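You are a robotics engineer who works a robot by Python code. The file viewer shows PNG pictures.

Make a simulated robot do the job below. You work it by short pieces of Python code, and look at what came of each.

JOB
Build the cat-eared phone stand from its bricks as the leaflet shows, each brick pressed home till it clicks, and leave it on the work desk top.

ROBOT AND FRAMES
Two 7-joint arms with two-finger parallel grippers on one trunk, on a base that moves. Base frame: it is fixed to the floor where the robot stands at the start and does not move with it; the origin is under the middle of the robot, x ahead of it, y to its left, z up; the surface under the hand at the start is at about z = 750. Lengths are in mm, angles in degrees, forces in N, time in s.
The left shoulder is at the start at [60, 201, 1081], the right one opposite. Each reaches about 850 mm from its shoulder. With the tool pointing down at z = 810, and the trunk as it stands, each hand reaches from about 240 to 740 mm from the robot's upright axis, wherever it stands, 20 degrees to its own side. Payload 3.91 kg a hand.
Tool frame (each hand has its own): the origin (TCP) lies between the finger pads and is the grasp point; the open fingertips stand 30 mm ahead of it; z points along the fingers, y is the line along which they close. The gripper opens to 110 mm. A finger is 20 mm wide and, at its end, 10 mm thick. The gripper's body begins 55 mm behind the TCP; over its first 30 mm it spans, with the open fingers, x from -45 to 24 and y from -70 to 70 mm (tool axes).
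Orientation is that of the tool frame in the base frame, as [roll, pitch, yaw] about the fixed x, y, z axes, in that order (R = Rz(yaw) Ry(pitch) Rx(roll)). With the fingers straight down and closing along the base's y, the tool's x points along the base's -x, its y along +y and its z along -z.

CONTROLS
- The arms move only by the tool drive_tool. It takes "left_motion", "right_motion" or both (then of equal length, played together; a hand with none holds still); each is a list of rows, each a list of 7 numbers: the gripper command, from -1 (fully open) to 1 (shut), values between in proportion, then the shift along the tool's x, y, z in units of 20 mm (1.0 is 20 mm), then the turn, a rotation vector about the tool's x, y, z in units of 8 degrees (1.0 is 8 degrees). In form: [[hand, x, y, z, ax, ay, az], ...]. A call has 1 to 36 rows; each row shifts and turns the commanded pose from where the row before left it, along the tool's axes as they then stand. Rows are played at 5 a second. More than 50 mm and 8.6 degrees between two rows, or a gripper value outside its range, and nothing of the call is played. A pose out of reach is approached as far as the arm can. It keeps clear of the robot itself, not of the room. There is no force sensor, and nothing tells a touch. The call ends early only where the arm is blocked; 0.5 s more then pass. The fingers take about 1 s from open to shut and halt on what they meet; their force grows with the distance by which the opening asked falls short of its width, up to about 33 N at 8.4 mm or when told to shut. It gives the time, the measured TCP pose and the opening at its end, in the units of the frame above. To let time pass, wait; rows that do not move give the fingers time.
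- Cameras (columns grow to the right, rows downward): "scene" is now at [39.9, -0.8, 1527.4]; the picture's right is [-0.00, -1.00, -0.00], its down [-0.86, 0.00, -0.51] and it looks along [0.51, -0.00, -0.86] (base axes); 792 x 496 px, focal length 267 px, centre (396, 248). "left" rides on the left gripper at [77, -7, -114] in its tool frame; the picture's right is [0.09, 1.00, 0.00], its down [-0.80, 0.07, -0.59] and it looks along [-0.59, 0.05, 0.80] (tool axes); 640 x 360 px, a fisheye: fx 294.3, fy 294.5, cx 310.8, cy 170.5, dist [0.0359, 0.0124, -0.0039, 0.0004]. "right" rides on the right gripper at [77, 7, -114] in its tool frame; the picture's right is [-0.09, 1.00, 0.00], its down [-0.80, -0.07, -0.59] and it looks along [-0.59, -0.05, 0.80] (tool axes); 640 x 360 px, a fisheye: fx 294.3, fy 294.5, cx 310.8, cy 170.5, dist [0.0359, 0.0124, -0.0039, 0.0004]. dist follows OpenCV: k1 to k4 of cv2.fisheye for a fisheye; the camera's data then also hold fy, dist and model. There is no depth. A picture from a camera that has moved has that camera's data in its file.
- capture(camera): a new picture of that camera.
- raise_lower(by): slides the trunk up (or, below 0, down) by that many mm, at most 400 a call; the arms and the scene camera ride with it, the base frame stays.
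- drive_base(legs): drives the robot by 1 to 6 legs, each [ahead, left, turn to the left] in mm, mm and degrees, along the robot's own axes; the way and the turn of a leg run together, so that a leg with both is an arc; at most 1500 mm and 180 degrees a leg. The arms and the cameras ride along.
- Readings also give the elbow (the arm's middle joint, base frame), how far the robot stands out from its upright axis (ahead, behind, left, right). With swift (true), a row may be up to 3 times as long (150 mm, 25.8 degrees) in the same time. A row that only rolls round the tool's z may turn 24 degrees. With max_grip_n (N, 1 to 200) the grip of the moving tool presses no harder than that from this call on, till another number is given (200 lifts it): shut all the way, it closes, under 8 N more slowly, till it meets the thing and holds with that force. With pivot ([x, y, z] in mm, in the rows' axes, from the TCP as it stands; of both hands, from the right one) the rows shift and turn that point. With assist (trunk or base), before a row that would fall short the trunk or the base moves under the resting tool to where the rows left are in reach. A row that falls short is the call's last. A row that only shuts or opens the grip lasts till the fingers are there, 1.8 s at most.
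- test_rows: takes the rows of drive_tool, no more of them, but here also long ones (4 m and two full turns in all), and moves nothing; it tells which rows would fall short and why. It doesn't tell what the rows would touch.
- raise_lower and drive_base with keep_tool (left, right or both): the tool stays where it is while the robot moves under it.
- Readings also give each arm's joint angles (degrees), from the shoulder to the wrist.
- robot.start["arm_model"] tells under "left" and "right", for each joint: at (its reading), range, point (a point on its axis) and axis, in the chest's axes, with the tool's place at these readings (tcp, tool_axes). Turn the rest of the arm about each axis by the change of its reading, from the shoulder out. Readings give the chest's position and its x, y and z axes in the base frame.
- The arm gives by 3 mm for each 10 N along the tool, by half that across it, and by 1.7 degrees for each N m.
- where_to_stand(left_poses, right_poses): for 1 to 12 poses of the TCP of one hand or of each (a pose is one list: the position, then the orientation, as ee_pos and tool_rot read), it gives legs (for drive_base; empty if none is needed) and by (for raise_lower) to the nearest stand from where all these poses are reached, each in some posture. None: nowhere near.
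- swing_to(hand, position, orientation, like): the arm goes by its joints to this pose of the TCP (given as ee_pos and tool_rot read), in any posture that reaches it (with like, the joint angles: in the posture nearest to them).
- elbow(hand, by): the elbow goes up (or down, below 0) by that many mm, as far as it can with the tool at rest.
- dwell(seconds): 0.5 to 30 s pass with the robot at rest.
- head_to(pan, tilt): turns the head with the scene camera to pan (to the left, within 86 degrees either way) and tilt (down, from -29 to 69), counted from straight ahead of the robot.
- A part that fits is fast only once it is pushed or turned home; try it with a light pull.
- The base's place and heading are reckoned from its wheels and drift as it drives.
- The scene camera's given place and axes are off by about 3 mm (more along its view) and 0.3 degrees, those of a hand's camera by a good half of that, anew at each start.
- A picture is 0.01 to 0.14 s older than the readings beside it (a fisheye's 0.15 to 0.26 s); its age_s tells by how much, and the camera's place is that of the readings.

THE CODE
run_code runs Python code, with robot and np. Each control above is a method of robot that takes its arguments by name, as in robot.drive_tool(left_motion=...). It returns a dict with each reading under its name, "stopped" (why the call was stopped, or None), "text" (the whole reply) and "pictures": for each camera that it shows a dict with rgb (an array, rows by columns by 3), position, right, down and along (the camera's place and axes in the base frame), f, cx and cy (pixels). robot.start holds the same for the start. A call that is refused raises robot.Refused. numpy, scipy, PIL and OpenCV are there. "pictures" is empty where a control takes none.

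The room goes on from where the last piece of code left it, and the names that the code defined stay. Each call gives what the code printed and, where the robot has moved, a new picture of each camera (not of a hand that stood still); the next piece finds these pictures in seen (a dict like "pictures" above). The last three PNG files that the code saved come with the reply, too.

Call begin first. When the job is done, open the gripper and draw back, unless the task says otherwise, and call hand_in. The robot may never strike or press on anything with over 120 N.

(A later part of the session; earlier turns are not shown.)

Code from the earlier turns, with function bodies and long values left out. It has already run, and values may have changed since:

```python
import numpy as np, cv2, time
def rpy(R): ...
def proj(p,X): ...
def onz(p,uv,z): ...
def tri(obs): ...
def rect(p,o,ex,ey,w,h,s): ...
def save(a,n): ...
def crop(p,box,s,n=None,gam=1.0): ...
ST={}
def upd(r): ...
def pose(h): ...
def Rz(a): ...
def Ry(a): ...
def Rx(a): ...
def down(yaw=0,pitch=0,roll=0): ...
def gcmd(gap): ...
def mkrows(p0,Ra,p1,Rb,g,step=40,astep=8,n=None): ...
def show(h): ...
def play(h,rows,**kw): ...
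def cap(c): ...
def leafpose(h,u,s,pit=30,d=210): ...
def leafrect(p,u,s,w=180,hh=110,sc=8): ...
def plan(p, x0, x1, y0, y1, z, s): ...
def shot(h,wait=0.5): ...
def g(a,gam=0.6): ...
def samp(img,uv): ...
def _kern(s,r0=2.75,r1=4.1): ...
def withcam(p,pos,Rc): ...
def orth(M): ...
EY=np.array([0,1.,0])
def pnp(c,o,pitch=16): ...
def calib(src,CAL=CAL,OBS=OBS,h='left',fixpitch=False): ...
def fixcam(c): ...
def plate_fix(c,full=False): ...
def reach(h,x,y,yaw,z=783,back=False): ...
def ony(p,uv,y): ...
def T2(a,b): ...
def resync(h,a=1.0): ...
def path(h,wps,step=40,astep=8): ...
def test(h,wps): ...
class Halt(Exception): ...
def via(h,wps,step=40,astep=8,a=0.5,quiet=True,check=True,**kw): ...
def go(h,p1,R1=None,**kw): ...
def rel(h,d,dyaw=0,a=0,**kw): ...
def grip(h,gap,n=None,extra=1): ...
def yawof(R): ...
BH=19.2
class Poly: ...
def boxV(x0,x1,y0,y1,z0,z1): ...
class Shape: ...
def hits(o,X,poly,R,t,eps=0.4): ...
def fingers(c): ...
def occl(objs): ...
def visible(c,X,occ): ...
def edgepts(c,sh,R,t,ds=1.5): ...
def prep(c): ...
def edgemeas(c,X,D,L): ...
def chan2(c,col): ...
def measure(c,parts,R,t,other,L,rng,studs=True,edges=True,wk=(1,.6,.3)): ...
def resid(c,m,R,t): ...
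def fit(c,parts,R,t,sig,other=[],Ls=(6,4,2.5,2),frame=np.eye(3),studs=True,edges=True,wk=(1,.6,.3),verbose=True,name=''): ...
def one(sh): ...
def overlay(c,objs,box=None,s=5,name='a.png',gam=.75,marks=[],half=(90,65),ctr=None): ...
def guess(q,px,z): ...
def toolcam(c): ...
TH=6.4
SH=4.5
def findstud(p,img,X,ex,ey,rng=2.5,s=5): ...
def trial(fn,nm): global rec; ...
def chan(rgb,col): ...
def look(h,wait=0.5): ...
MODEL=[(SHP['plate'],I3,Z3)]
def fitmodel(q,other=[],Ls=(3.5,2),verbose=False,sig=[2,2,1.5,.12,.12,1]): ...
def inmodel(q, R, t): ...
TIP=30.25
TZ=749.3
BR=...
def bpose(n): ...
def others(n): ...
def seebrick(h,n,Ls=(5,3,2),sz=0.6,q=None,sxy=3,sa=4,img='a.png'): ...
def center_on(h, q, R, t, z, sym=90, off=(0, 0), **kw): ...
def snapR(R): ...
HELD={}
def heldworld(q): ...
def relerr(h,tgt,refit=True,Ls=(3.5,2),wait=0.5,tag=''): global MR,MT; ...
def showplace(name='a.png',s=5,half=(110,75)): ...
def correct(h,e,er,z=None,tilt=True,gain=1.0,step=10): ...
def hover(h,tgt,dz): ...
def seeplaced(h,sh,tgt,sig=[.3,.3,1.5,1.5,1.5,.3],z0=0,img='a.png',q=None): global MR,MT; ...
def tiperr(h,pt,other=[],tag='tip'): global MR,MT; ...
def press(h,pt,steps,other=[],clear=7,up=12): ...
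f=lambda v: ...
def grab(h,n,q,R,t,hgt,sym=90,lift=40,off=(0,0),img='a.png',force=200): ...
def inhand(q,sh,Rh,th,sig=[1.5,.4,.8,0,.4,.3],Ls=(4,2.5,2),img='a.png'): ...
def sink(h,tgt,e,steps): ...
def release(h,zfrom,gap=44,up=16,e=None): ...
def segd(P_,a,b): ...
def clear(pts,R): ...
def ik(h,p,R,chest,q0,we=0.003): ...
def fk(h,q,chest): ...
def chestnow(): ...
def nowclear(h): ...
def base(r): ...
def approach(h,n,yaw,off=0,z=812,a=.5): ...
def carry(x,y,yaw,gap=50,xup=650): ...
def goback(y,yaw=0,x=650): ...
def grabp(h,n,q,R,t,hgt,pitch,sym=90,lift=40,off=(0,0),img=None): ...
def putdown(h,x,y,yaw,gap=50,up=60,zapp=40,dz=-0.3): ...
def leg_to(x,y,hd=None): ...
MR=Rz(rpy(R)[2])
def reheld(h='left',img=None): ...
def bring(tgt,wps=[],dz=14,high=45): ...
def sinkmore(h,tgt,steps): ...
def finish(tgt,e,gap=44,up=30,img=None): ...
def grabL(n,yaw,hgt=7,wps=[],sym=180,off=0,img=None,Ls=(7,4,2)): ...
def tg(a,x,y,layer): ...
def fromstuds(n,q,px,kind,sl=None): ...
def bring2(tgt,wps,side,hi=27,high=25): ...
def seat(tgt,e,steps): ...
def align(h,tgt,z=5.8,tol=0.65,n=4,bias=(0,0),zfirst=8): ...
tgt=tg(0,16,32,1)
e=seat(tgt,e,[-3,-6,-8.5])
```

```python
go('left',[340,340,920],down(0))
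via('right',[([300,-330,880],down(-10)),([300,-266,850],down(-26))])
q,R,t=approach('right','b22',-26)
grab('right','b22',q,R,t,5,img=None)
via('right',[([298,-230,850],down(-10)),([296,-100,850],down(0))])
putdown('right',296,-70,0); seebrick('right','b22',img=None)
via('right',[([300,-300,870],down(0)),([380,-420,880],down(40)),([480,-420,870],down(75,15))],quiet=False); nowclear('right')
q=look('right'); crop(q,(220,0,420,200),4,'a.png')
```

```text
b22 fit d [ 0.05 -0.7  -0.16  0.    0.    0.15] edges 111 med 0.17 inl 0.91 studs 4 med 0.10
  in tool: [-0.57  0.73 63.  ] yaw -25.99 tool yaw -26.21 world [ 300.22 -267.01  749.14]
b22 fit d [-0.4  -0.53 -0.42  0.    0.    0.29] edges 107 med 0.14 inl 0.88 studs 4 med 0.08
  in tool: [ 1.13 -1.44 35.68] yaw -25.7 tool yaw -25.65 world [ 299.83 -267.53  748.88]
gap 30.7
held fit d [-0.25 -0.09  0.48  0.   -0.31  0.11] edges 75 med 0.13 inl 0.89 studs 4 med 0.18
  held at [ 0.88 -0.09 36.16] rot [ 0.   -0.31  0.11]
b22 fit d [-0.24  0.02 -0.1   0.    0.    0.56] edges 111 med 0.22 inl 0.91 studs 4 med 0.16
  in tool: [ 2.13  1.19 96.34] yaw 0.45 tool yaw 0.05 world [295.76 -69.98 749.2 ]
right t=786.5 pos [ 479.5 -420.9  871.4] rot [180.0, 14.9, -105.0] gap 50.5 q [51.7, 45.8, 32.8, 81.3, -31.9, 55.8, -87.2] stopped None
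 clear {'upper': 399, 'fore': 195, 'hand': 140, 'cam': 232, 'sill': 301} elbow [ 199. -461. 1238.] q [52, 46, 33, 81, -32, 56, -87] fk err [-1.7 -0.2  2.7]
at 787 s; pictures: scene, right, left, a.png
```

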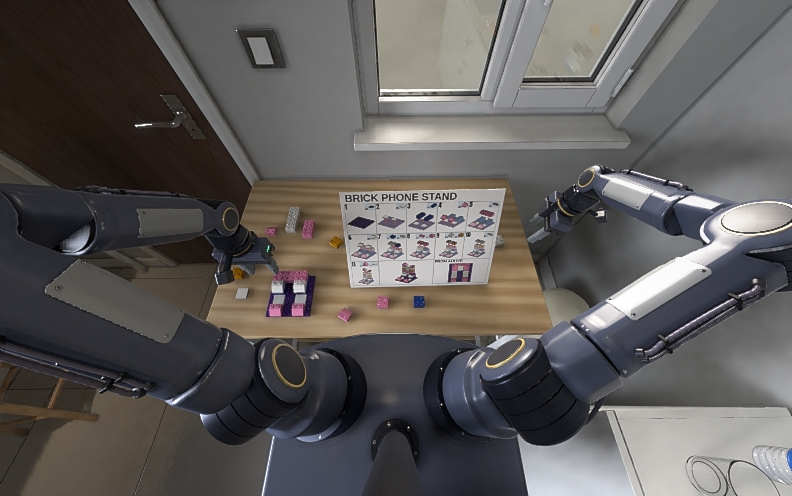

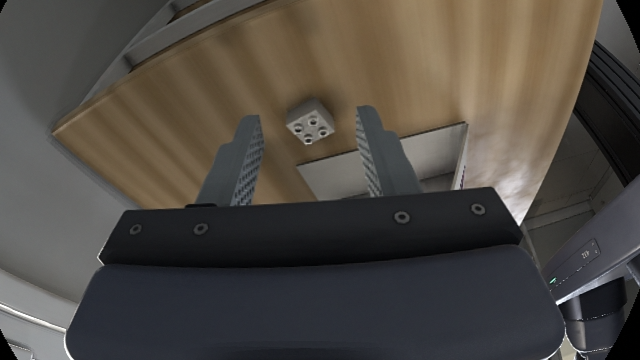

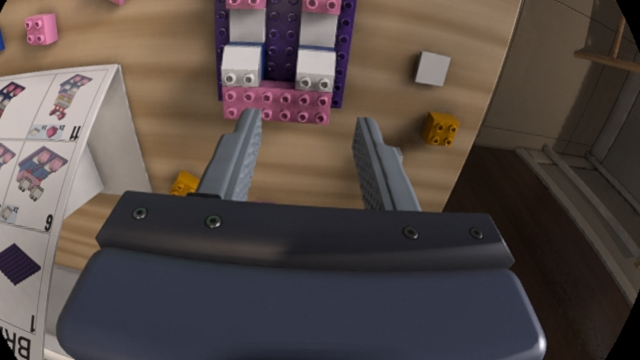

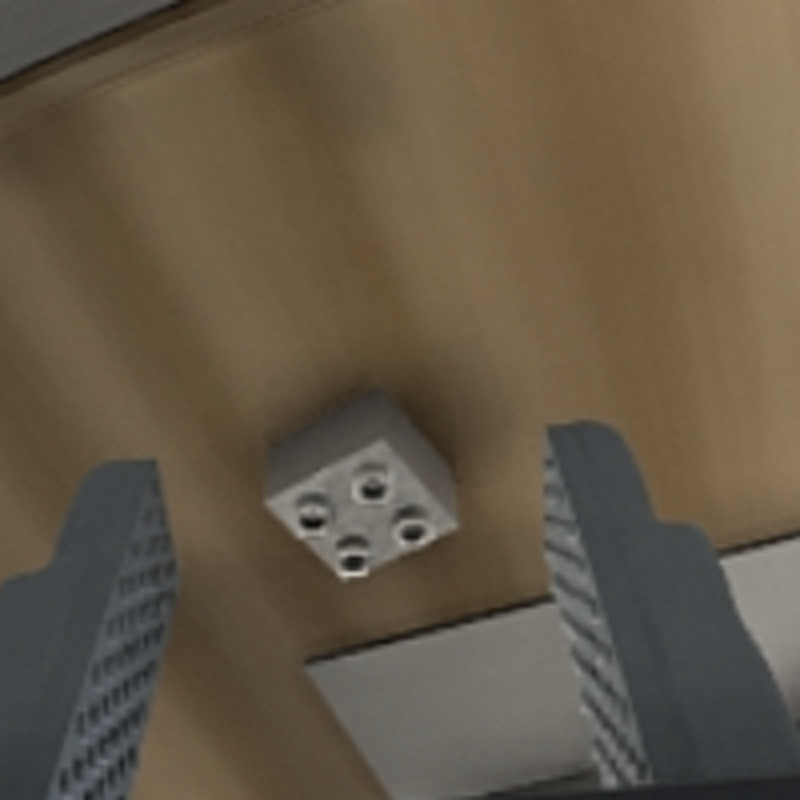

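```python
fromstuds('w22',q,np.array([(313,515),(373,488),(353,560),(412,531)])/4+[219.6,-.4],'w22'); ya=(BR['w22'][3]-60)%90+60; print(ya)
C=down(ya,15); go('right',np.array([BR['w22'][1],BR['w22'][2],TZ+36])-C@[0,0,TIP]-0*EY,C,step=20); nowclear('right')
q,R,t=seebrick('right','w22',img=None)
grabp('right','w22',q,R,t,7,15); nowclear('right')
w=[([480,-420,860],down(100,15)),([340,-400,860],down(90,15)),([292,-330,850],down(90,15)),([292,-190,840],down(90,15))]
print(test('right',w))
via('right',w)
putdown('right',294,-150,90); seebrick('right','w22',img=None)
via('right',[([295,-250,870],down(60,5)),([330,-440,950],down(0))])
```

```text
w22 fit d [0.27 0.76 0.14 0.   0.   3.97] edges 122 med 0.13 inl 0.96 studs 4 med 0.13
  in tool: [-45.43  -3.75 138.99] yaw -165.89 tool yaw 75.0 world [ 504.23 -344.97  749.44]
104.11309141796806
 clear {'upper': 335, 'fore': 116, 'hand': 105, 'cam': 180, 'sill': 252} elbow [ 258. -447. 1184.] q [43, 58, 33, 76, -40, 60, -104] fk err [-3.1 -0.4  3. ]
w22 fit d [ 0.38 -0.46  0.14  0.    0.   -0.26] edges 100 med 0.27 inl 0.77 studs 4 med 0.09
  in tool: [10.    1.83 63.86] yaw -166.14 tool yaw 104.37 world [ 504.61 -345.42  749.44]
w22 fit d [-0.69 -0.8  -0.34  0.    0.    0.22] edges 100 med 0.22 inl 0.72 studs 4 med 0.09
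  in tool: [ 2.72  0.17 36.82] yaw -165.92 tool yaw 103.84 world [ 503.92 -346.22  748.96]
gap 30.5
held fit d [ 0.28 -0.2   0.52  0.   -0.17  0.06] edges 63 med 0.35 inl 0.86 studs 4 med 0.11
  held at [ 2.99 -0.2  37.33] rot [-0.   -0.17  0.06]
 clear {'upper': 348, 'fore': 114, 'hand': 96, 'cam': 173, 'sill': 263} elbow [ 249. -450. 1194.] q [44, 56, 34, 79, -41, 59, -103] fk err [-2.9  0.7  0.5]
every row is in reach
w22 fit d [ 0.52 -1.12 -0.08  0.    0.    0.27] edges 104 med 0.29 inl 0.82 studs 4 med 0.08
  in tool: [17.84 -0.92 94.21] yaw -179.78 tool yaw 90.02 world [ 294.52 -151.12  749.22]
at 806 s; pictures: scene, right
```

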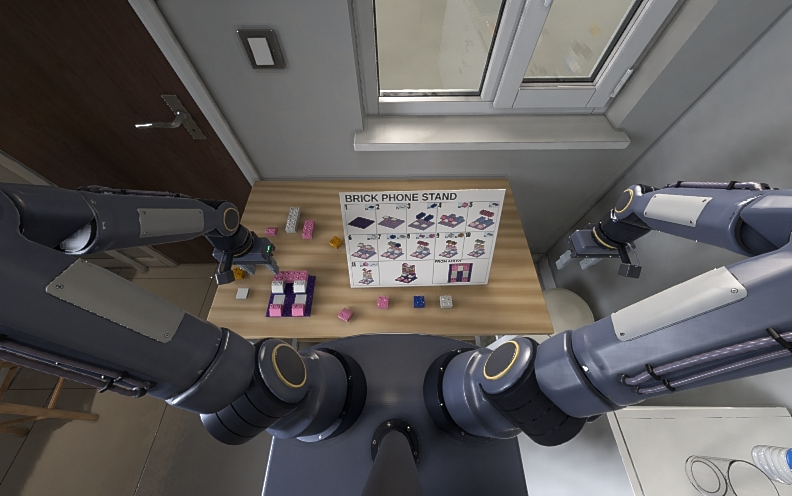

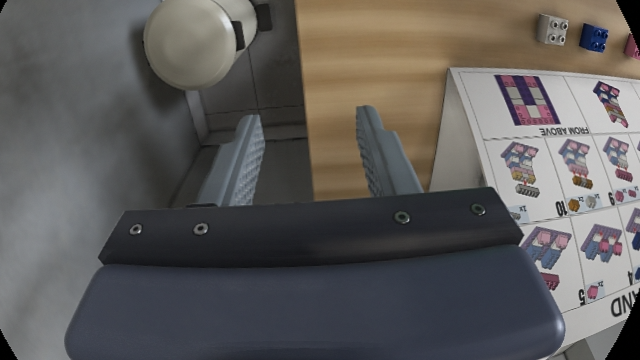

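```python
def wall(y,layer,toolyaw=-90):
    return (np.round(down(toolyaw)@HELD['left'][1]),np.array([32.,y,TH+layer*BH]))
def zsafe(): return TZ+max(t_[2]+s_.H for s_,_,t_ in MODEL)+SH+38+30
zs=zsafe(); print(zs)
grabL('b22',0,wps=[([310,230,zs+10],down(0)),([295,100,870],down(0))])
tgt=wall(-32,2)
bring(tgt,[([295,-70,860],down(0)),([295,150,zs+10],down(-20))],high=30)
e,er=align('left',tgt)
showplace('b.png',s=4,half=(150,90))
e=seat(tgt,e,[-3,-6,-8.5])
finish(tgt,e,up=30)
```

```text
866.4999999999999
b22 fit d [ 0.85  0.02 -0.32  0.    0.   -0.35] edges 111 med 0.28 inl 0.95 studs 4 med 0.08
  in tool: [ -0.34  -1.1  102.02] yaw 0.1 tool yaw -0.0 world [296.62 -69.96 748.98]
b22 fit d [-0.92  0.4  -0.21  0.    0.   -0.34] edges 109 med 0.27 inl 0.85 studs 4 med 0.07
  in tool: [ 0.62 -0.12 64.52] yaw -0.24 tool yaw 0.04 world [295.69 -69.56 749.09]
b22 fit d [ 1.3   0.49 -0.48  0.    0.    0.03] edges 108 med 0.22 inl 0.83 studs 4 med 0.05
  in tool: [-0.65 -0.03 39.22] yaw -0.2 tool yaw -0.01 world [296.99 -69.08 748.82]
gap 30.4
held fit d [ 0.36  0.02 -0.03  0.   -0.3   0.16] edges 75 med 0.15 inl 0.81 studs 4 med 0.18
  held at [-0.29  0.02 39.18] rot [ 0.   -0.3   0.16]
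held fit d [ 0.01 -0.01  0.1   0.   -0.01  0.13] edges 74 med 0.13 inl 0.84 studs 4 med 0.21
  held at [-0.28  0.01 39.28] rot [ 0.   -0.01  0.13]
q [33.3, 33.8, 20.9, 123.7, -62.1, 35.3, -50.2]
hover err [ 1.07 -1.39 13.92] rot [ 0.08  0.3  -0.27] | over 0.4 slip [-0.03 -0.08  0.05] -0.4 | st 18 0.13 ed 0.26 M [321.95 312.97] 0.07
near  err [-0.28 -0.87  8.02] rot [ 0.09 -0.18  0.2 ] | over 0.1 slip [ 0.06 -0.11  0.06] -0.3 | st 17 0.18 ed 0.26 M [322.08 312.53] 0.15
align err [-0.44  0.06  6.57] rot [ 0.08 -0.22  0.24] | over 1.4 slip [ 0.03 -0.1   0.01] -0.3 | st 16 0.11 ed 0.28 M [321.5  312.95] 0.11
 cmd  2.5 err [-0.88  0.93  3.19] rot [ 0.06 -0.2   0.24] | over 1.5 slip [ 0.08 -0.09  0.08] -0.3 | st 17 0.10 ed 0.27 M [322.34 312.2 ] 0.12
 cmd  0.0 err [-0.87  0.9   3.13] rot [ 0.07 -0.17  0.21] | over 4.0 slip [ 0.07 -0.1   0.01] -0.3 | st 17 0.07 ed 0.26 M [322.33 312.22] 0.14
Traceback (most recent call last):
  File "code78", line 11, in <module>
    e=seat(tgt,e,[-3,-6,-8.5])
  File "code74", line 4, in seat
    if not(e[2]<4.0 and abs(e[0])<.9 and abs(e[1])<.9): raise Halt('not caught')
                                                        ^^^^^^^^^^^^^^^^^^^^^^^^
Halt: not caught
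at 825 s; pictures: scene, left, b.png
```

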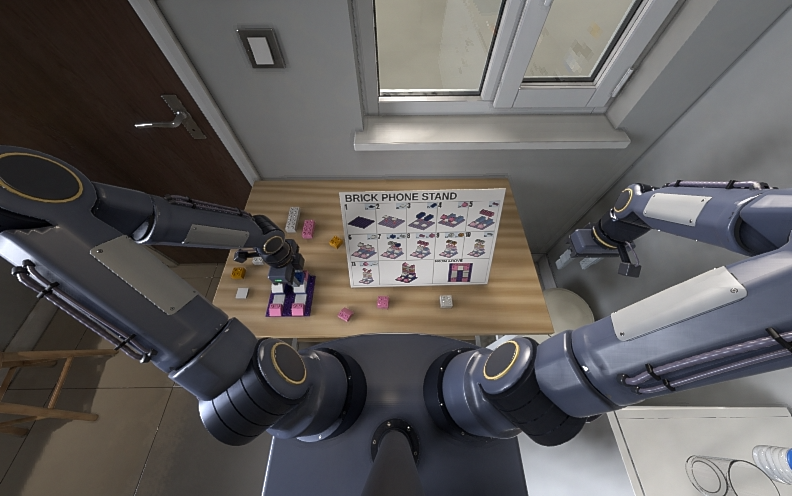

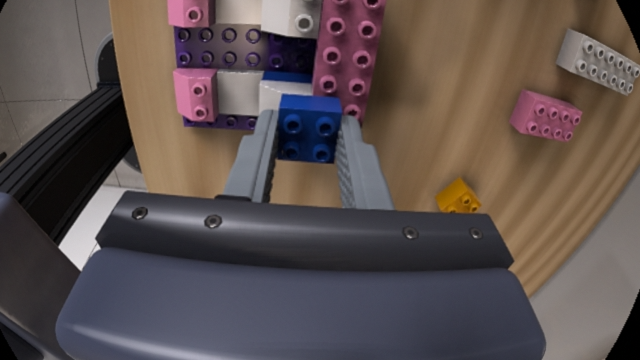

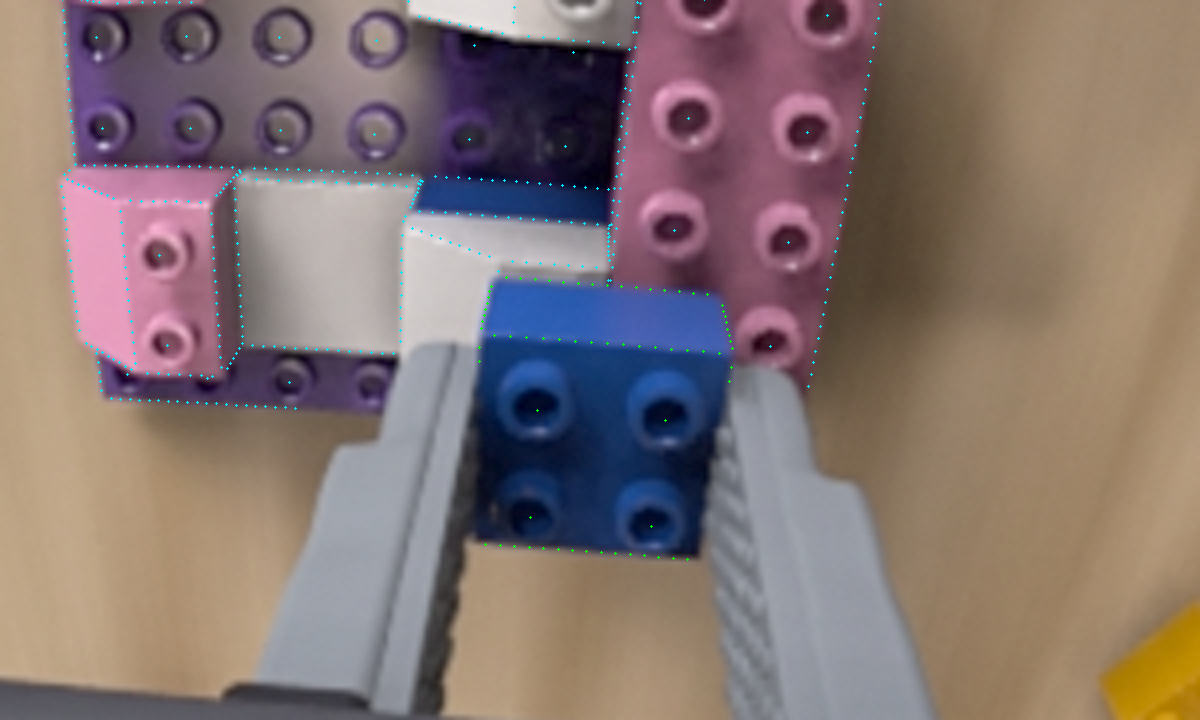

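```python
def catch(tgt,e,bias=(0,0),tries=4,ztop=5.2):
    b=np.array([bias[0],bias[1],0.])
    for k in range(tries):
        e1,er=sink('left',tgt,e,[2.5]); e,er=sinkmore('left',tgt,[0])
        if np.abs((e-b)[:2]).max()<.55 and e[2]<3.7 and (e1[2]-e[2]>.12 or k>0 or True): return e,er
        print('  not drawn in; lift and retry')
        rel('left',[0,0,ztop+1-sink.z],step=4); e,er=relerr('left',tgt,tag='lift ')
        for i in range(4):
            if np.abs((e-b)[:2]).max()<.45: break
            correct('left',e-b,er*0,z=ztop,tilt=False,gain=.7); e,er=relerr('left',tgt,tag='align')
    raise Halt('not caught')
def seat(tgt,e,steps,bias=(0,0)):
    e,er=catch(tgt,e,bias)
    e,er=sinkmore('left',tgt,steps+[-1])
    if e[2]>0.6: raise Halt('not home')
    return e
rel('left',[0,0,6],step=4); e,er=relerr('left',tgt,tag='lift ')
B=np.array([.15,-.3,0])
for i in range(4):
    if np.abs((e-B)[:2]).max()<.45: break
    correct('left',e-B,er*0,z=5.2,tilt=False,gain=.7); e,er=relerr('left',tgt,tag='align')
e=seat(tgt,e,[-3,-6,-8.5],bias=B)
finish(tgt,e,up=30)
```

```text
lift  err [-0.84  0.79  4.68] rot [ 0.03 -0.19  0.25] | over 0.1 slip [ 0.07 -0.1   0.07] -0.2 | st 15 0.12 ed 0.28 M [321.  312.4] 0.13
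align err [0.35 0.61 5.49] rot [ 0.02 -0.17  0.21] | over 0.3 slip [ 0.03 -0.09  0.09] -0.3 | st 17 0.11 ed 0.26 M [321.55 312.28] 0.16
align err [0.08 0.44 4.91] rot [ 0.07 -0.2   0.19] | over -0.2 slip [ 0.   -0.12  0.01] -0.5 | st 18 0.13 ed 0.25 M [321.91 313.17] 0.16
align err [-0.07 -0.65  5.44] rot [ 0.04 -0.17  0.21] | over 0.1 slip [ 0.02 -0.08  0.07] -0.4 | st 17 0.11 ed 0.26 M [321.84 312.23] 0.16
 cmd  2.5 err [ 0.17 -0.82  2.76] rot [ 0.08 -0.17 -0.01] | over 0.6 slip [-0.02 -0.08  0.01] -0.4 | st 17 0.11 ed 0.28 M [322.99 312.46] 0.36
 cmd  0.0 err [ 0.18 -0.77  2.19] rot [ 0.15 -0.22 -0.03] | over 2.2 slip [ 0.03 -0.09  0.11] -0.3 | st 17 0.11 ed 0.28 M [322.81 312.23] 0.32
 cmd -3.0 err [ 0.16 -0.82  0.85] rot [ 0.23 -0.43 -0.05] | over 3.3 slip [ 0.04 -0.09  0.01] -0.3 | st 18 0.11 ed 0.26 M [322.09 312.85] 0.38
 cmd -6.0 err [ 0.16 -0.82 -0.87] rot [ 0.24 -0.32 -0.05] | over 4.7 slip [ 0.04 -0.09  0.07] -0.3 | st 17 0.17 ed 0.28 M [323.23 312.3 ] 0.33
 cmd -8.5 err [ 0.17 -0.86 -0.97] rot [ 0.13 -0.31 -0.06] | over 7.1 slip [ 0.02 -0.09  0.07] -0.3 | st 18 0.14 ed 0.29 M [323.21 312.37] 0.34
 cmd -1.0 err [ 0.14 -0.85 -0.9 ] rot [ 0.08 -0.33 -0.07] | over 0.0 slip [ 0.03 -0.1   0.08] -0.3 | st 17 0.15 ed 0.29 M [322.64 313.68] 0.45
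placed err [ 0.05 -0.16  0.15] rot [-0.66 -0.36  0.01] ed 109 0.46 st 4 0.07 M [321.22 313.5  749.36] 0.45
at 841 s; pictures: scene, left
```

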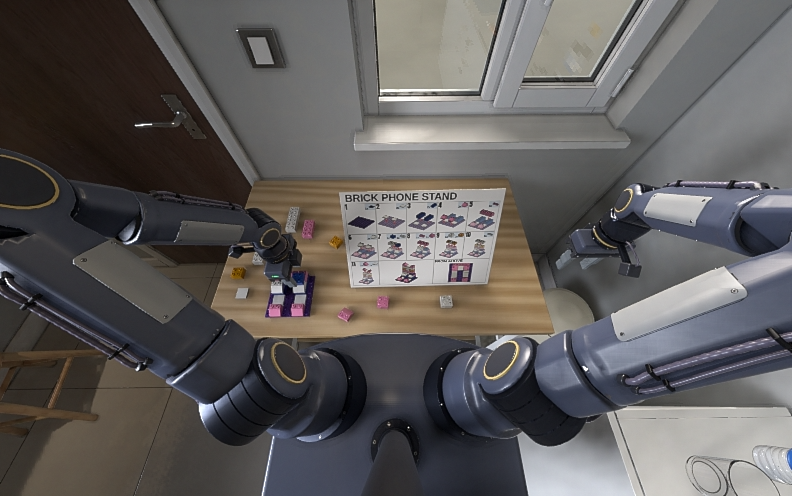

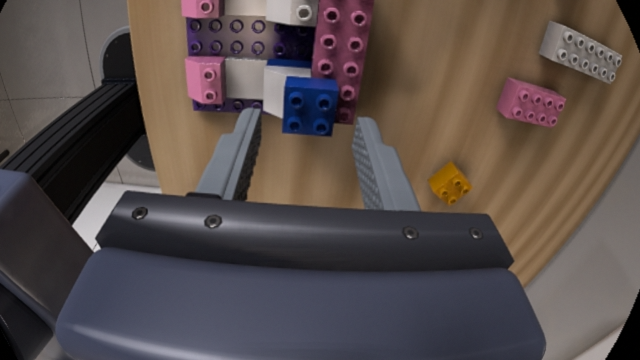

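```python
def catch(tgt,e,bias=(0,0),tries=4,ztop=5.2):
    b=np.array([bias[0],bias[1],0.])
    for k in range(tries):
        e1,er=sink('left',tgt,e,[2]); e,er=sinkmore('left',tgt,[-1])
        if abs((e-b)[0])<.4 and abs((e-b)[1])<.7 and e[2]<3.6: return e,er
        print('  not drawn in; lift and retry')
        rel('left',[0,0,ztop+1-sink.z],step=4); e,er=relerr('left',tgt,tag='lift ')
        for i in range(4):
            if np.abs((e-b)[:2]).max()<.45: break
            correct('left',e-b,er*0,z=ztop,tilt=False,gain=.7); e,er=relerr('left',tgt,tag='align')
    raise Halt('not caught')
def check(pts,steps=[-1.5,-7,-1.5],up=30):
    grip('left',0)
    for i,p_ in enumerate(pts): press('left',p_,steps,up=up if i==len(pts)-1 else 10)
    grip('left',50)
check([[32,-32,TH+3*BH+SH]],steps=[-1.5])
zs=zsafe()
grabL('w24',0,wps=[([400,350,zs+10],down(-40))])
tgt=wall(16,2); B=np.array([.15,-.4,0])
bring2(tgt,[([460,436,860],down(0)),([420,380,zs+15],down(-60))],(0,2.3),high=15)
e,er=align('left',tgt,bias=(.15,-.1))
showplace('b.png',s=4,half=(150,90))
e=seat(tgt,e,[-4,-7,-10,-12],bias=B)
finish(tgt,e,up=30)
```

```text
tip [ 0.61 -0.2   6.88] | over 0.3 | st 17 0.13 M [320.49 315.05] 0.44
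  cmd -2 [ 0.92  0.01 -0.01] | over 1.7 | st 17 0.13 M [321.36 313.02] 0.33
w24 fit d [0.36 0.95 0.77 0.   0.   0.09] edges 153 med 0.21 inl 0.99 studs 8 med 0.07
  in tool: [ -2.94   1.37 101.43] yaw -0.37 tool yaw 0.12 world [460.8  436.82 750.07]
w24 fit d [ 1.18 -0.17  0.24  0.    0.   -0.1 ] edges 152 med 0.23 inl 0.98 studs 8 med 0.09
  in tool: [-0.69  0.2  62.47] yaw -0.46 tool yaw -0.37 world [461.98 436.65 749.54]
w24 fit d [-0.81  0.05 -0.1   0.    0.   -0.15] edges 149 med 0.22 inl 0.96 studs 8 med 0.07
  in tool: [ 1.58  0.21 36.12] yaw -0.61 tool yaw -0.4 world [461.17 436.69 749.2 ]
gap 30.4
held fit d [-0.59  0.05  0.53  0.   -0.14  0.22] edges 101 med 0.19 inl 0.81 studs 8 med 0.08
  held at [ 0.99  0.05 36.66] rot [ 0.   -0.14  0.22]
held fit d [ 0.03  0.    0.05  0.   -0.02  0.21] edges 101 med 0.18 inl 0.81 studs 8 med 0.10
  held at [ 1.01  0.06 36.7 ] rot [ 0.   -0.02  0.21]
q [42.2, 30.2, 22.5, 121.2, -56.9, 36.0, -63.2]
high  err [ 0.35  1.23 26.63] rot [ 0.1  -0.07  0.16] | over -0.2 slip [-0.02 -0.13 -0.18] -0.3 | st 16 0.13 ed 0.27 M [321.51 314.14] 0.24
high  err [ 0.13  2.05 26.08] rot [ 0.1  -0.11  0.14] | over 0.0 slip [ 0.   -0.14 -0.19] -0.3 | st 16 0.12 ed 0.30 M [321.96 314.67] 0.20
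hover err [1.1  1.75 8.94] rot [ 0.06 -0.12  0.15] | over -1.1 slip [-0.12 -0.13 -0.07] -0.4 | st 16 0.12 ed 0.29 M [320.31 312.77] 0.24
near  err [-0.24  0.23  7.92] rot [ 0.17 -0.05 -0.44] | over -1.4 slip [-0.03 -0.13 -0.18] -0.3 | st 17 0.13 ed 0.36 M [320.83 313.53] 0.41
align err [0.2  0.05 5.91] rot [0.16 0.03 0.07] | over -0.6 slip [-0.07 -0.14 -0.13] -0.3 | st 17 0.18 ed 0.34 M [320.66 314.24] 0.31
 cmd  2.0 err [ 0.27 -0.34  3.06] rot [ 0.14 -0.05  0.05] | over 0.2 slip [-0.09 -0.12 -0.1 ] -0.4 | st 17 0.12 ed 0.29 M [320.91 313.28] 0.35
 cmd -1.0 err [ 0.3  -0.41  2.71] rot [ 0.25 -0.06  0.03] | over 2.8 slip [-0.09 -0.13 -0.08] -0.3 | st 17 0.16 ed 0.33 M [320.87 313.39] 0.37
 cmd -4.0 err [ 0.31 -0.34  1.01] rot [ 0.45 -0.1   0.  ] | over 4.9 slip [-0.03 -0.13 -0.15] -0.3 | st 17 0.10 ed 0.29 M [319.98 313.73] 0.36
 cmd -7.0 err [ 0.25 -0.49 -0.15] rot [ 0.47 -0.12 -0.07] | over 5.5 slip [-0.02 -0.12 -0.17] -0.3 | st 17 0.11 ed 0.33 M [320.41 313.94] 0.44
 cmd -10.0 err [ 0.31 -0.45 -0.57] rot [ 0.26 -0.12 -0.11] | over 8.3 slip [-0.02 -0.11 -0.24] -0.6 | st 17 0.09 ed 0.33 M [319.88 314.12] 0.37
 cmd -12.0 err [ 0.31 -0.46 -0.71] rot [ 0.24 -0.08 -0.13] | over 10.0 slip [-0.03 -0.12 -0.28] -0.4 | st 17 0.11 ed 0.35 M [319.9  314.16] 0.38
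 cmd -1.0 err [ 0.24 -0.32 -0.32] rot [ 0.08  0.   -0.01] | over -0.6 slip [-0.04 -0.11 -0.29] -0.5 | st 17 0.09 ed 0.31 M [321.06 314.36] 0.38
placed err [ 0.23 -0.03  0.3 ] rot [-0.36 -0.42  0.1 ] ed 145 0.30 st 8 0.08 M [321.38 313.64 749.9 ] 0.2
at 880 s; pictures: scene, left, b.png
```

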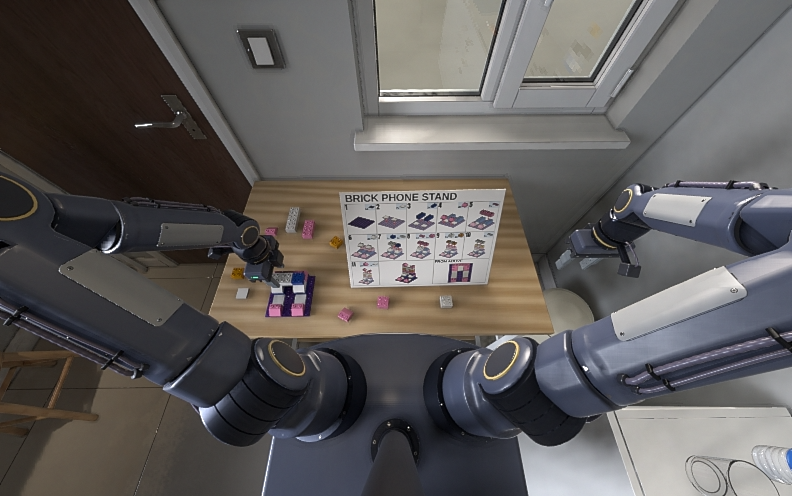

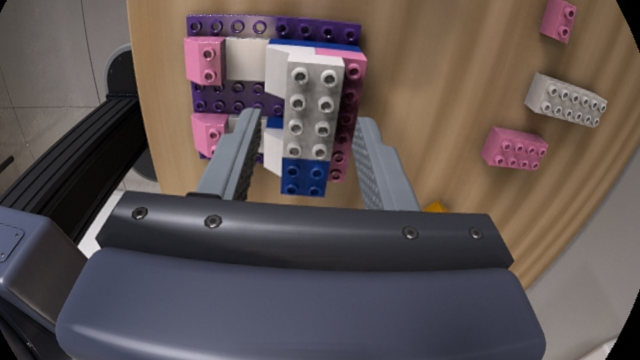

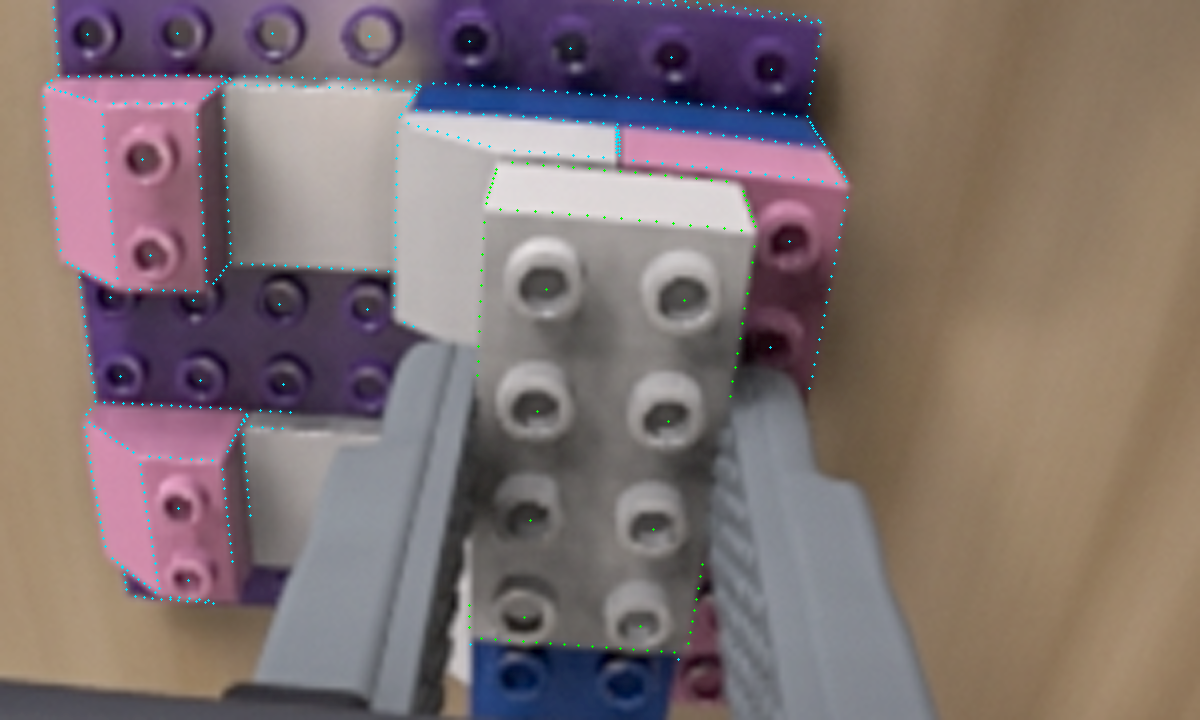

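```python
check([[34,0,TH+3*BH+SH],[32,32,TH+3*BH+SH]])
zs=zsafe()
grabL('p24',0,wps=[([480,330,zs+10],down(-30))])
tgt=wall(-16,3)
bring(tgt,[([555,300,870],down(0)),([440,310,zs+15],down(-60))],high=25)
e,er=align('left',tgt,bias=(.2,-.3))
e=seat(tgt,e,[-4,-7,-10,-13],bias=(.2,-.3))
finish(tgt,e,up=30)
check([[32,-32,TH+4*BH+SH],[32,0,TH+4*BH+SH]])
```

```text
tip [ 0.3  -0.12  4.66] | over -1.7 | st 26 0.17 M [322.41 313.52] 0.27
  cmd -2 [-0.29  0.6  -0.09] | over 0.5 | st 27 0.16 M [322.2  314.96] 0.16
  cmd -7 [-0.28  0.61 -0.06] | over 5.9 | st 26 0.17 M [322.25 314.94] 0.16
  cmd -2 [-0.27  0.64 -0.01] | over 0.5 | st 27 0.16 M [322.21 314.89] 0.14
tip [1.12 2.01 6.11] | over -0.4 | st 19 0.13 M [321.87 314.45] 0.14
  cmd -2 [ 0.66  0.23 -0.01] | over 1.3 | st 18 0.14 M [322.21 313.76] 0.12
  cmd -7 [ 0.69  0.13 -0.14] | over 6.8 | st 18 0.11 M [322.18 313.86] 0.20
  cmd -2 [ 0.67  0.13 -0.05] | over 1.3 | st 18 0.15 M [322.02 313.76] 0.20
p24 fit d [ 0.47 -1.88  0.38  0.    0.   -0.05] edges 149 med 0.25 inl 0.95 studs 8 med 0.05
  in tool: [ 0.55 -2.25 99.04] yaw -0.18 tool yaw 0.16 world [559.11 295.07 749.68]
p24 fit d [-0.2   0.22  0.38  0.    0.   -0.17] edges 148 med 0.29 inl 0.91 studs 8 med 0.08
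  in tool: [-0.87 -0.51 61.55] yaw -0.35 tool yaw 0.04 world [558.91 295.29 749.68]
p24 fit d [ 0.51 -0.42 -0.04  0.    0.   -0.03] edges 139 med 0.22 inl 0.91 studs 8 med 0.04
  in tool: [-0.39  0.62 36.17] yaw -0.38 tool yaw -0.47 world [559.42 294.87 749.26]
gap 30.5
held fit d [ 0.73  0.    0.73  0.   -0.55  0.4 ] edges 105 med 0.27 inl 0.78 studs 8 med 0.11
  held at [ 0.34  0.   36.9 ] rot [ 0.   -0.55  0.4 ]
held fit d [ 0.36 -0.01 -0.28  0.   -0.04  0.4 ] edges 104 med 0.39 inl 0.71 studs 8 med 0.14
  held at [ 0.7  -0.01 36.62] rot [ 0.   -0.04  0.4 ]
q [37.3, 30.8, 23.1, 123.3, -58.5, 36.6, -55.9]
hover err [ 0.85 -0.31 11.98] rot [ 0.03 -0.03 -0.06] | over -0.3 slip [-0.14 -0.12  0.12] -0.4 | st 16 0.09 ed 0.21 M [321.86 313.3 ] 0.20
near  err [ 0.05 -0.38  7.58] rot [ 0.02 -0.09 -0.1 ] | over 0.0 slip [-0.19 -0.12  0.17] -0.5 | st 15 0.09 ed 0.21 M [321.85 313.36] 0.19
align err [-0.28  0.33  6.5 ] rot [ 0.06 -0.08 -0.1 ] | over 0.2 slip [-0.2  -0.11  0.18] -0.5 | st 15 0.12 ed 0.22 M [322.06 313.7 ] 0.27
 cmd  2.0 err [0.11 0.01 3.68] rot [ 0.09 -0.26 -0.24] | over 1.9 slip [-0.18 -0.13  0.16] -0.4 | st 17 0.12 ed 0.23 M [321.44 314.2 ] 0.25
 cmd -1.0 err [0.11 0.02 3.27] rot [ 0.13 -0.32 -0.26] | over 4.5 slip [-0.18 -0.12  0.17] -0.4 | st 17 0.12 ed 0.22 M [321.53 314.15] 0.26
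 cmd -4.0 err [ 0.13 -0.03  1.13] rot [ 0.32 -0.32 -0.2 ] | over 4.9 slip [-0.13 -0.12  0.11] -0.4 | st 17 0.13 ed 0.21 M [321.68 313.63] 0.25
 cmd -7.0 err [ 0.11 -0.02  0.46] rot [ 0.36 -0.38 -0.22] | over 8.0 slip [-0.16 -0.11  0.18] -0.3 | st 17 0.13 ed 0.22 M [321.95 314.61] 0.36
 cmd -10.0 err [ 0.14 -0.01  0.4 ] rot [ 0.38 -0.39 -0.21] | over 10.9 slip [-0.17 -0.1   0.2 ] -0.3 | st 17 0.13 ed 0.23 M [321.96 314.63] 0.35
 cmd -13.0 err [ 0.18 -0.08 -0.66] rot [ 0.28 -0.51 -0.32] | over 12.7 slip [-0.29 -0.08 -0.56] -0.5 | st 17 0.11 ed 0.25 M [322.02 313.95] 0.33
 cmd -1.0 err [ 0.21 -0.06 -0.74] rot [ 0.22 -0.36 -0.29] | over 0.7 slip [-0.28 -0.08 -0.58] -0.5 | st 17 0.13 ed 0.24 M [320.62 313.9 ] 0.37
placed err [ 0.08 -0.03  0.12] rot [-0.33 -0.48 -0.07] ed 153 0.23 st 8 0.08 M [320.86 314.95 749.34] 0.4
tip [-0.4   1.    6.87] | over 0.9 | st 15 0.05 M [320.84 315.24] 0.43
  cmd -2 [ 0.23 -0.43 -0.25] | over 1.3 | st 15 0.09 M [321.16 314.63] 0.47
  cmd -7 [ 0.3  -0.42 -0.29] | over 7.0 | st 15 0.08 M [320.76 314.89] 0.39
  cmd -2 [ 0.29 -0.4  -0.2 ] | over 1.2 | st 15 0.08 M [320.63 315.58] 0.40
tip [-1.92 -0.1   7.18] | over 1.2 | st 23 0.17 M [320.16 314.39] 0.37
  cmd -2 [0.18 0.46 0.08] | over 2.5 | st 24 0.11 M [321.9  314.22] 0.35
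  cmd -7 [0.18 0.4  0.01] | over 7.9 | st 26 0.15 M [321.97 314.25] 0.37
  cmd -2 [0.19 0.44 0.04] | over 2.5 | st 26 0.11 M [321.75 314.73] 0.38
at 939 s; pictures: scene, left
```

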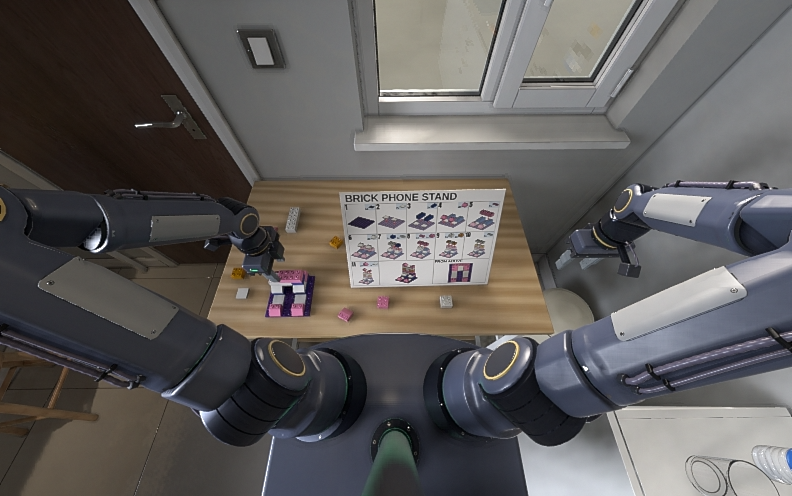

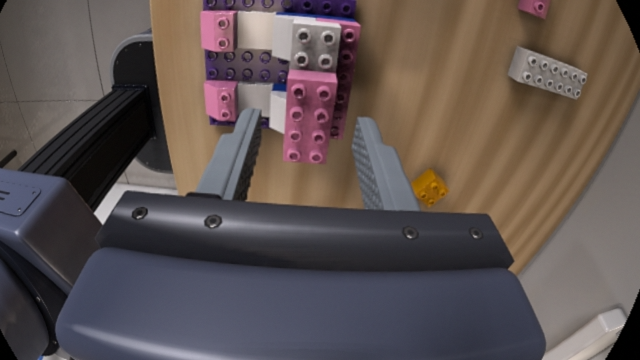

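```python
zs=zsafe()
grabL('p22',-4.6,wps=[([310,230,zs+10],down(-30)),([295,120,880],down(0))])
tgt=wall(32,3)
bring2(tgt,[([295,36,870],down(0)),([295,170,zs+20],down(-20))],(0,2.3),high=15)
e,er=align('left',tgt,bias=(.15,-.2))
e=seat(tgt,e,[-3.5,-6,-8.5],bias=(.15,-.45))
finish(tgt,e,up=30)
check([[32,32,TH+4*BH+SH]],steps=[-1.5])
```

```text
p22 fit d [ 0.68  0.16  0.03  0.    0.   -0.36] edges 105 med 0.30 inl 0.89 studs 4 med 0.05
  in tool: [  0.52   0.8  100.04] yaw 85.03 tool yaw -4.62 world [295.61  36.18 749.33]
p22 fit d [-0.26  0.17  0.14  0.    0.    0.07] edges 107 med 0.31 inl 0.82 studs 4 med 0.06
  in tool: [ 0.09  0.82 61.31] yaw 85.1 tool yaw -5.15 world [295.35  36.35 749.44]
p22 fit d [-0.39 -0.93 -0.03  0.    0.   -0.21] edges 109 med 0.28 inl 0.74 studs 4 med 0.10
  in tool: [ 0.52 -0.1  37.29] yaw 84.89 tool yaw -4.62 world [294.96  35.42 749.27]
gap 30.6
held fit d [-0.01  0.19 -0.08  0.   -0.34  0.32] edges 77 med 0.18 inl 0.92 studs 4 med 0.15
  held at [ 0.52  0.19 37.21] rot [ 0.   -0.34  0.32]
held fit d [ 0.09  0.01  0.01  0.   -0.02  0.3 ] edges 76 med 0.23 inl 0.96 studs 4 med 0.19
  held at [ 0.61  0.2  37.22] rot [ 0.   -0.02  0.3 ]
q [46.4, 26.8, 25.2, 120.0, -51.7, 38.5, -70.8]
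high  err [-1.28  2.36 26.99] rot [ 0.14 -0.16  0.05] | over 0.6 slip [-0.13 -0.23 -0.19] -0.7 | st 16 0.11 ed 0.33 M [321.12 314.49] 0.42
high  err [ 0.69  2.32 25.44] rot [ 0.18 -0.13  0.04] | over 0.2 slip [-0.19 -0.22 -0.11] -0.8 | st 16 0.15 ed 0.30 M [321.27 315.07] 0.40
hover err [0.05 2.58 9.72] rot [ 0.16 -0.14  0.08] | over 0.3 slip [-0.06 -0.26 -0.24] -0.6 | st 16 0.12 ed 0.28 M [321.99 314.85] 0.40
near  err [-0.36  0.52  8.23] rot [-0.4   0.32  0.04] | over 0.3 slip [-0.15 -0.25 -0.21] -0.7 | st 15 0.10 ed 0.32 M [320.47 314.23] 0.43
align err [ 0.29 -0.1   5.3 ] rot [-0.43  0.3   0.14] | over -0.1 slip [-0.19 -0.27 -0.13] -0.8 | st 17 0.17 ed 0.33 M [321.37 314.69] 0.37
 cmd  2.0 err [ 0.5  -0.44  2.77] rot [-0.38  0.4   0.25] | over 0.5 slip [-0.27 -0.26 -0.09] -0.8 | st 17 0.15 ed 0.27 M [322.44 315.58] 0.24
 cmd -1.0 err [ 0.53 -0.48  2.19] rot [-0.31  0.35  0.24] | over 3.0 slip [-0.18 -0.25 -0.15] -0.7 | st 16 0.10 ed 0.29 M [322.49 315.64] 0.25
 cmd -3.5 err [ 0.51 -0.55 -0.01] rot [-0.36  0.37  0.12] | over 2.9 slip [-0.15 -0.27 -0.1 ] -0.5 | st 17 0.14 ed 0.34 M [321.78 315.12] 0.39
 cmd -6.0 err [ 0.49 -0.5  -0.51] rot [-0.2   0.22  0.2 ] | over 5.3 slip [-0.23 -0.27 -0.02] -0.5 | st 16 0.13 ed 0.35 M [322.52 314.85] 0.22
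 cmd -8.5 err [ 0.52 -0.53 -0.68] rot [0.11 0.08 0.2 ] | over 7.1 slip [-0.16 -0.25 -0.17] -0.7 | st 16 0.15 ed 0.31 M [322.23 315.05] 0.30
 cmd -1.0 err [ 0.48 -0.41 -0.68] rot [-0.24  0.03  0.19] | over 0.8 slip [-0.19 -0.26 -0.14] -0.7 | st 16 0.13 ed 0.31 M [321.22 315.34] 0.18
placed err [ 0.08 -0.02  0.14] rot [-0.57  0.11 -0.02] ed 104 0.45 st 4 0.15 M [321.31 315.15 749.33] 0.12
tip [-1.01  0.58  7.01] | over -0.4 | st 19 0.11 M [321.61 315.22] 0.24
  cmd -2 [0.17 0.3  0.06] | over 2.4 | st 19 0.11 M [320.53 315.11] 0.22
at 976 s; pictures: scene, left
```

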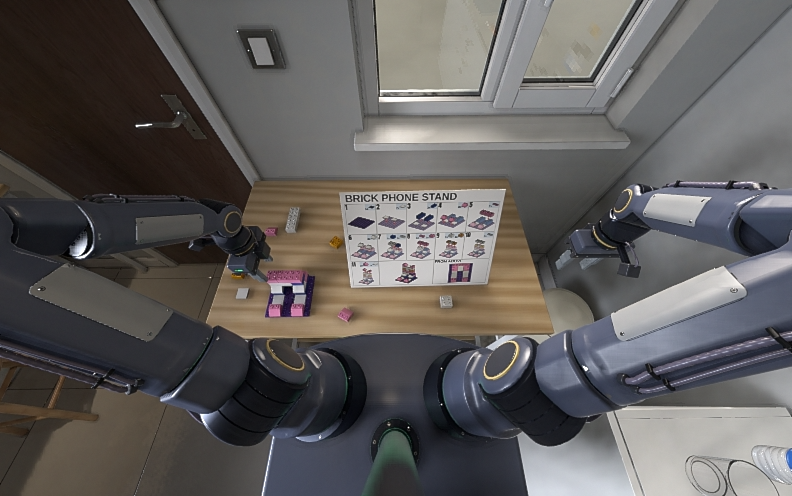

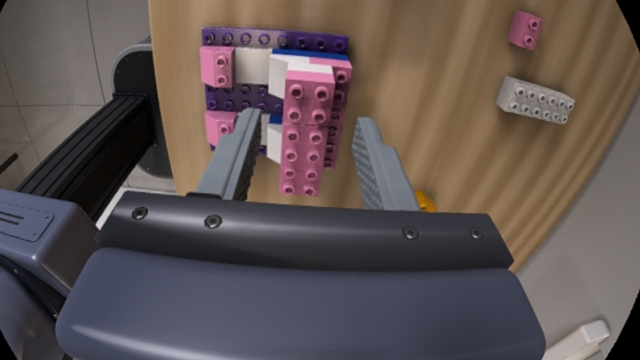

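```python
def reheld(h='left',img=None):
    sh,Rh,th=HELD[h]; q=look(h); th=th.copy(); th[1]=0; Rh,th=inhand(q,sh,np.round(Rh),th,sig=[1.5,.05,.6,0,.05,.08],img=img); HELD[h]=(sh,Rh,th)
zs=zsafe()
grabL('w22',0,wps=[([310,220,zs+10],down(-30)),([295,100,880],down(0))])
tgt=wall(0,4)
bring(tgt,[([295,-150,860],down(0)),([295,150,zs+20],down(-20))],high=25)
e,er=align('left',tgt,bias=(.25,-.45))
e=seat(tgt,e,[-3.5,-6,-8.5],bias=(.25,-.45))
finish(tgt,e,up=30)
check([[32,0,TH+5*BH+SH]],steps=[-1.5])
```

```text
w22 fit d [ 0.64  0.09 -0.02  0.    0.    0.02] edges 111 med 0.20 inl 0.97 studs 4 med 0.07
  in tool: [  0.15   0.42 100.46] yaw -179.76 tool yaw 0.1 world [ 295.16 -151.03  749.28]
w22 fit d [-0.68  0.46  0.17  0.    0.    0.16] edges 103 med 0.18 inl 0.89 studs 4 med 0.07
  in tool: [-0.42 -0.26 61.4 ] yaw -179.6 tool yaw 0.09 world [ 294.47 -150.57  749.47]
w22 fit d [ 0.77  0.18  0.04  0.    0.   -0.32] edges 100 med 0.18 inl 0.86 studs 4 med 0.10
  in tool: [ 1.75  0.32 37.26] yaw -179.92 tool yaw 0.6 world [ 295.24 -150.39  749.34]
gap 30.6
held fit d [-0.62  0.03  0.35  0.   -0.24  0.18] edges 75 med 0.23 inl 0.87 studs 4 med 0.18
  held at [ 1.14  0.03 37.61] rot [ 0.   -0.24  0.18]
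held fit d [ 0.04  0.01  0.08  0.   -0.01  0.02] edges 75 med 0.30 inl 0.85 studs 4 med 0.18
  held at [ 1.18  0.01 37.69] rot [ 0.   -0.01  0.02]
q [44.3, 27.0, 29.7, 122.6, -54.6, 40.8, -62.2]
hover err [-1.35  1.18 12.73] rot [-0.16  0.    0.09] | over -0.5 slip [-0.14 -0.08  0.12] 0.1 | st 18 0.13 ed 0.25 M [321.57 314.13] 0.24
near  err [ 0.8  -1.21  8.48] rot [-0.14  0.05  0.18] | over -0.7 slip [-0.15 -0.09  0.14] 0.1 | st 15 0.15 ed 0.23 M [320.64 314.46] 0.16
align err [ 0.49 -1.23  6.91] rot [0.35 0.04 0.14] | over 0.1 slip [-0.12 -0.1   0.13] 0.2 | st 18 0.15 ed 0.24 M [321.21 314.86] 0.12
align err [ 0.34 -1.42  5.26] rot [0.31 0.07 0.16] | over 0.5 slip [-0.14 -0.09  0.11] 0.1 | st 17 0.13 ed 0.25 M [321.54 315.08] 0.12
align err [ 0.25 -0.41  5.79] rot [0.36 0.05 0.16] | over 0.0 slip [-0.16 -0.1   0.12] 0.1 | st 17 0.11 ed 0.25 M [321.41 315.16] 0.11
 cmd  2.0 err [ 0.16 -0.25  3.13] rot [ 0.24 -0.03  0.18] | over 1.2 slip [-0.15 -0.11  0.11] 0.0 | st 17 0.13 ed 0.25 M [321.74 314.18] 0.07
 cmd -1.0 err [ 0.23 -0.25  1.96] rot [0.4  0.02 0.14] | over 2.7 slip [-0.2  -0.11  0.17] 0.1 | st 19 0.15 ed 0.27 M [321.2  314.74] 0.11
 cmd -3.5 err [ 0.2  -0.26  0.03] rot [ 0.4  -0.04  0.13] | over 4.1 slip [-0.09 -0.12  0.04] 0.1 | st 19 0.13 ed 0.28 M [321.03 315.5 ] 0.11
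 cmd -6.0 err [ 0.22 -0.25  0.01] rot [ 0.41 -0.24  0.16] | over 5.8 slip [-0.06 -0.14  0.02] 0.1 | st 19 0.11 ed 0.29 M [321.38 315.29] 0.08
 cmd -8.5 err [ 0.21 -0.23 -0.17] rot [ 0.35 -0.34  0.15] | over 8.2 slip [-0.03 -0.14 -0.07] 0.1 | st 20 0.13 ed 0.28 M [321.53 315.27] 0.04
 cmd -1.0 err [ 0.2  -0.28 -0.19] rot [ 0.28 -0.17  0.12] | over 1.0 slip [-0.06 -0.11  0.01] 0.2 | st 17 0.09 ed 0.26 M [321.13 315.06] 0.19
placed err [ 0.1  -0.08  0.7 ] rot [-1.02 -0.55  0.12] ed 111 0.19 st 4 0.19 M [321.49 315.31 749.97] 0.11
tip [-0.49 -0.62  6.83] | over -0.3 | st 15 0.09 M [321.56 315.38] 0.19
  cmd -2 [0.2  0.64 0.03] | over 2.3 | st 16 0.09 M [320.61 315.93] 0.14
at 1014 s; pictures: scene, left
```

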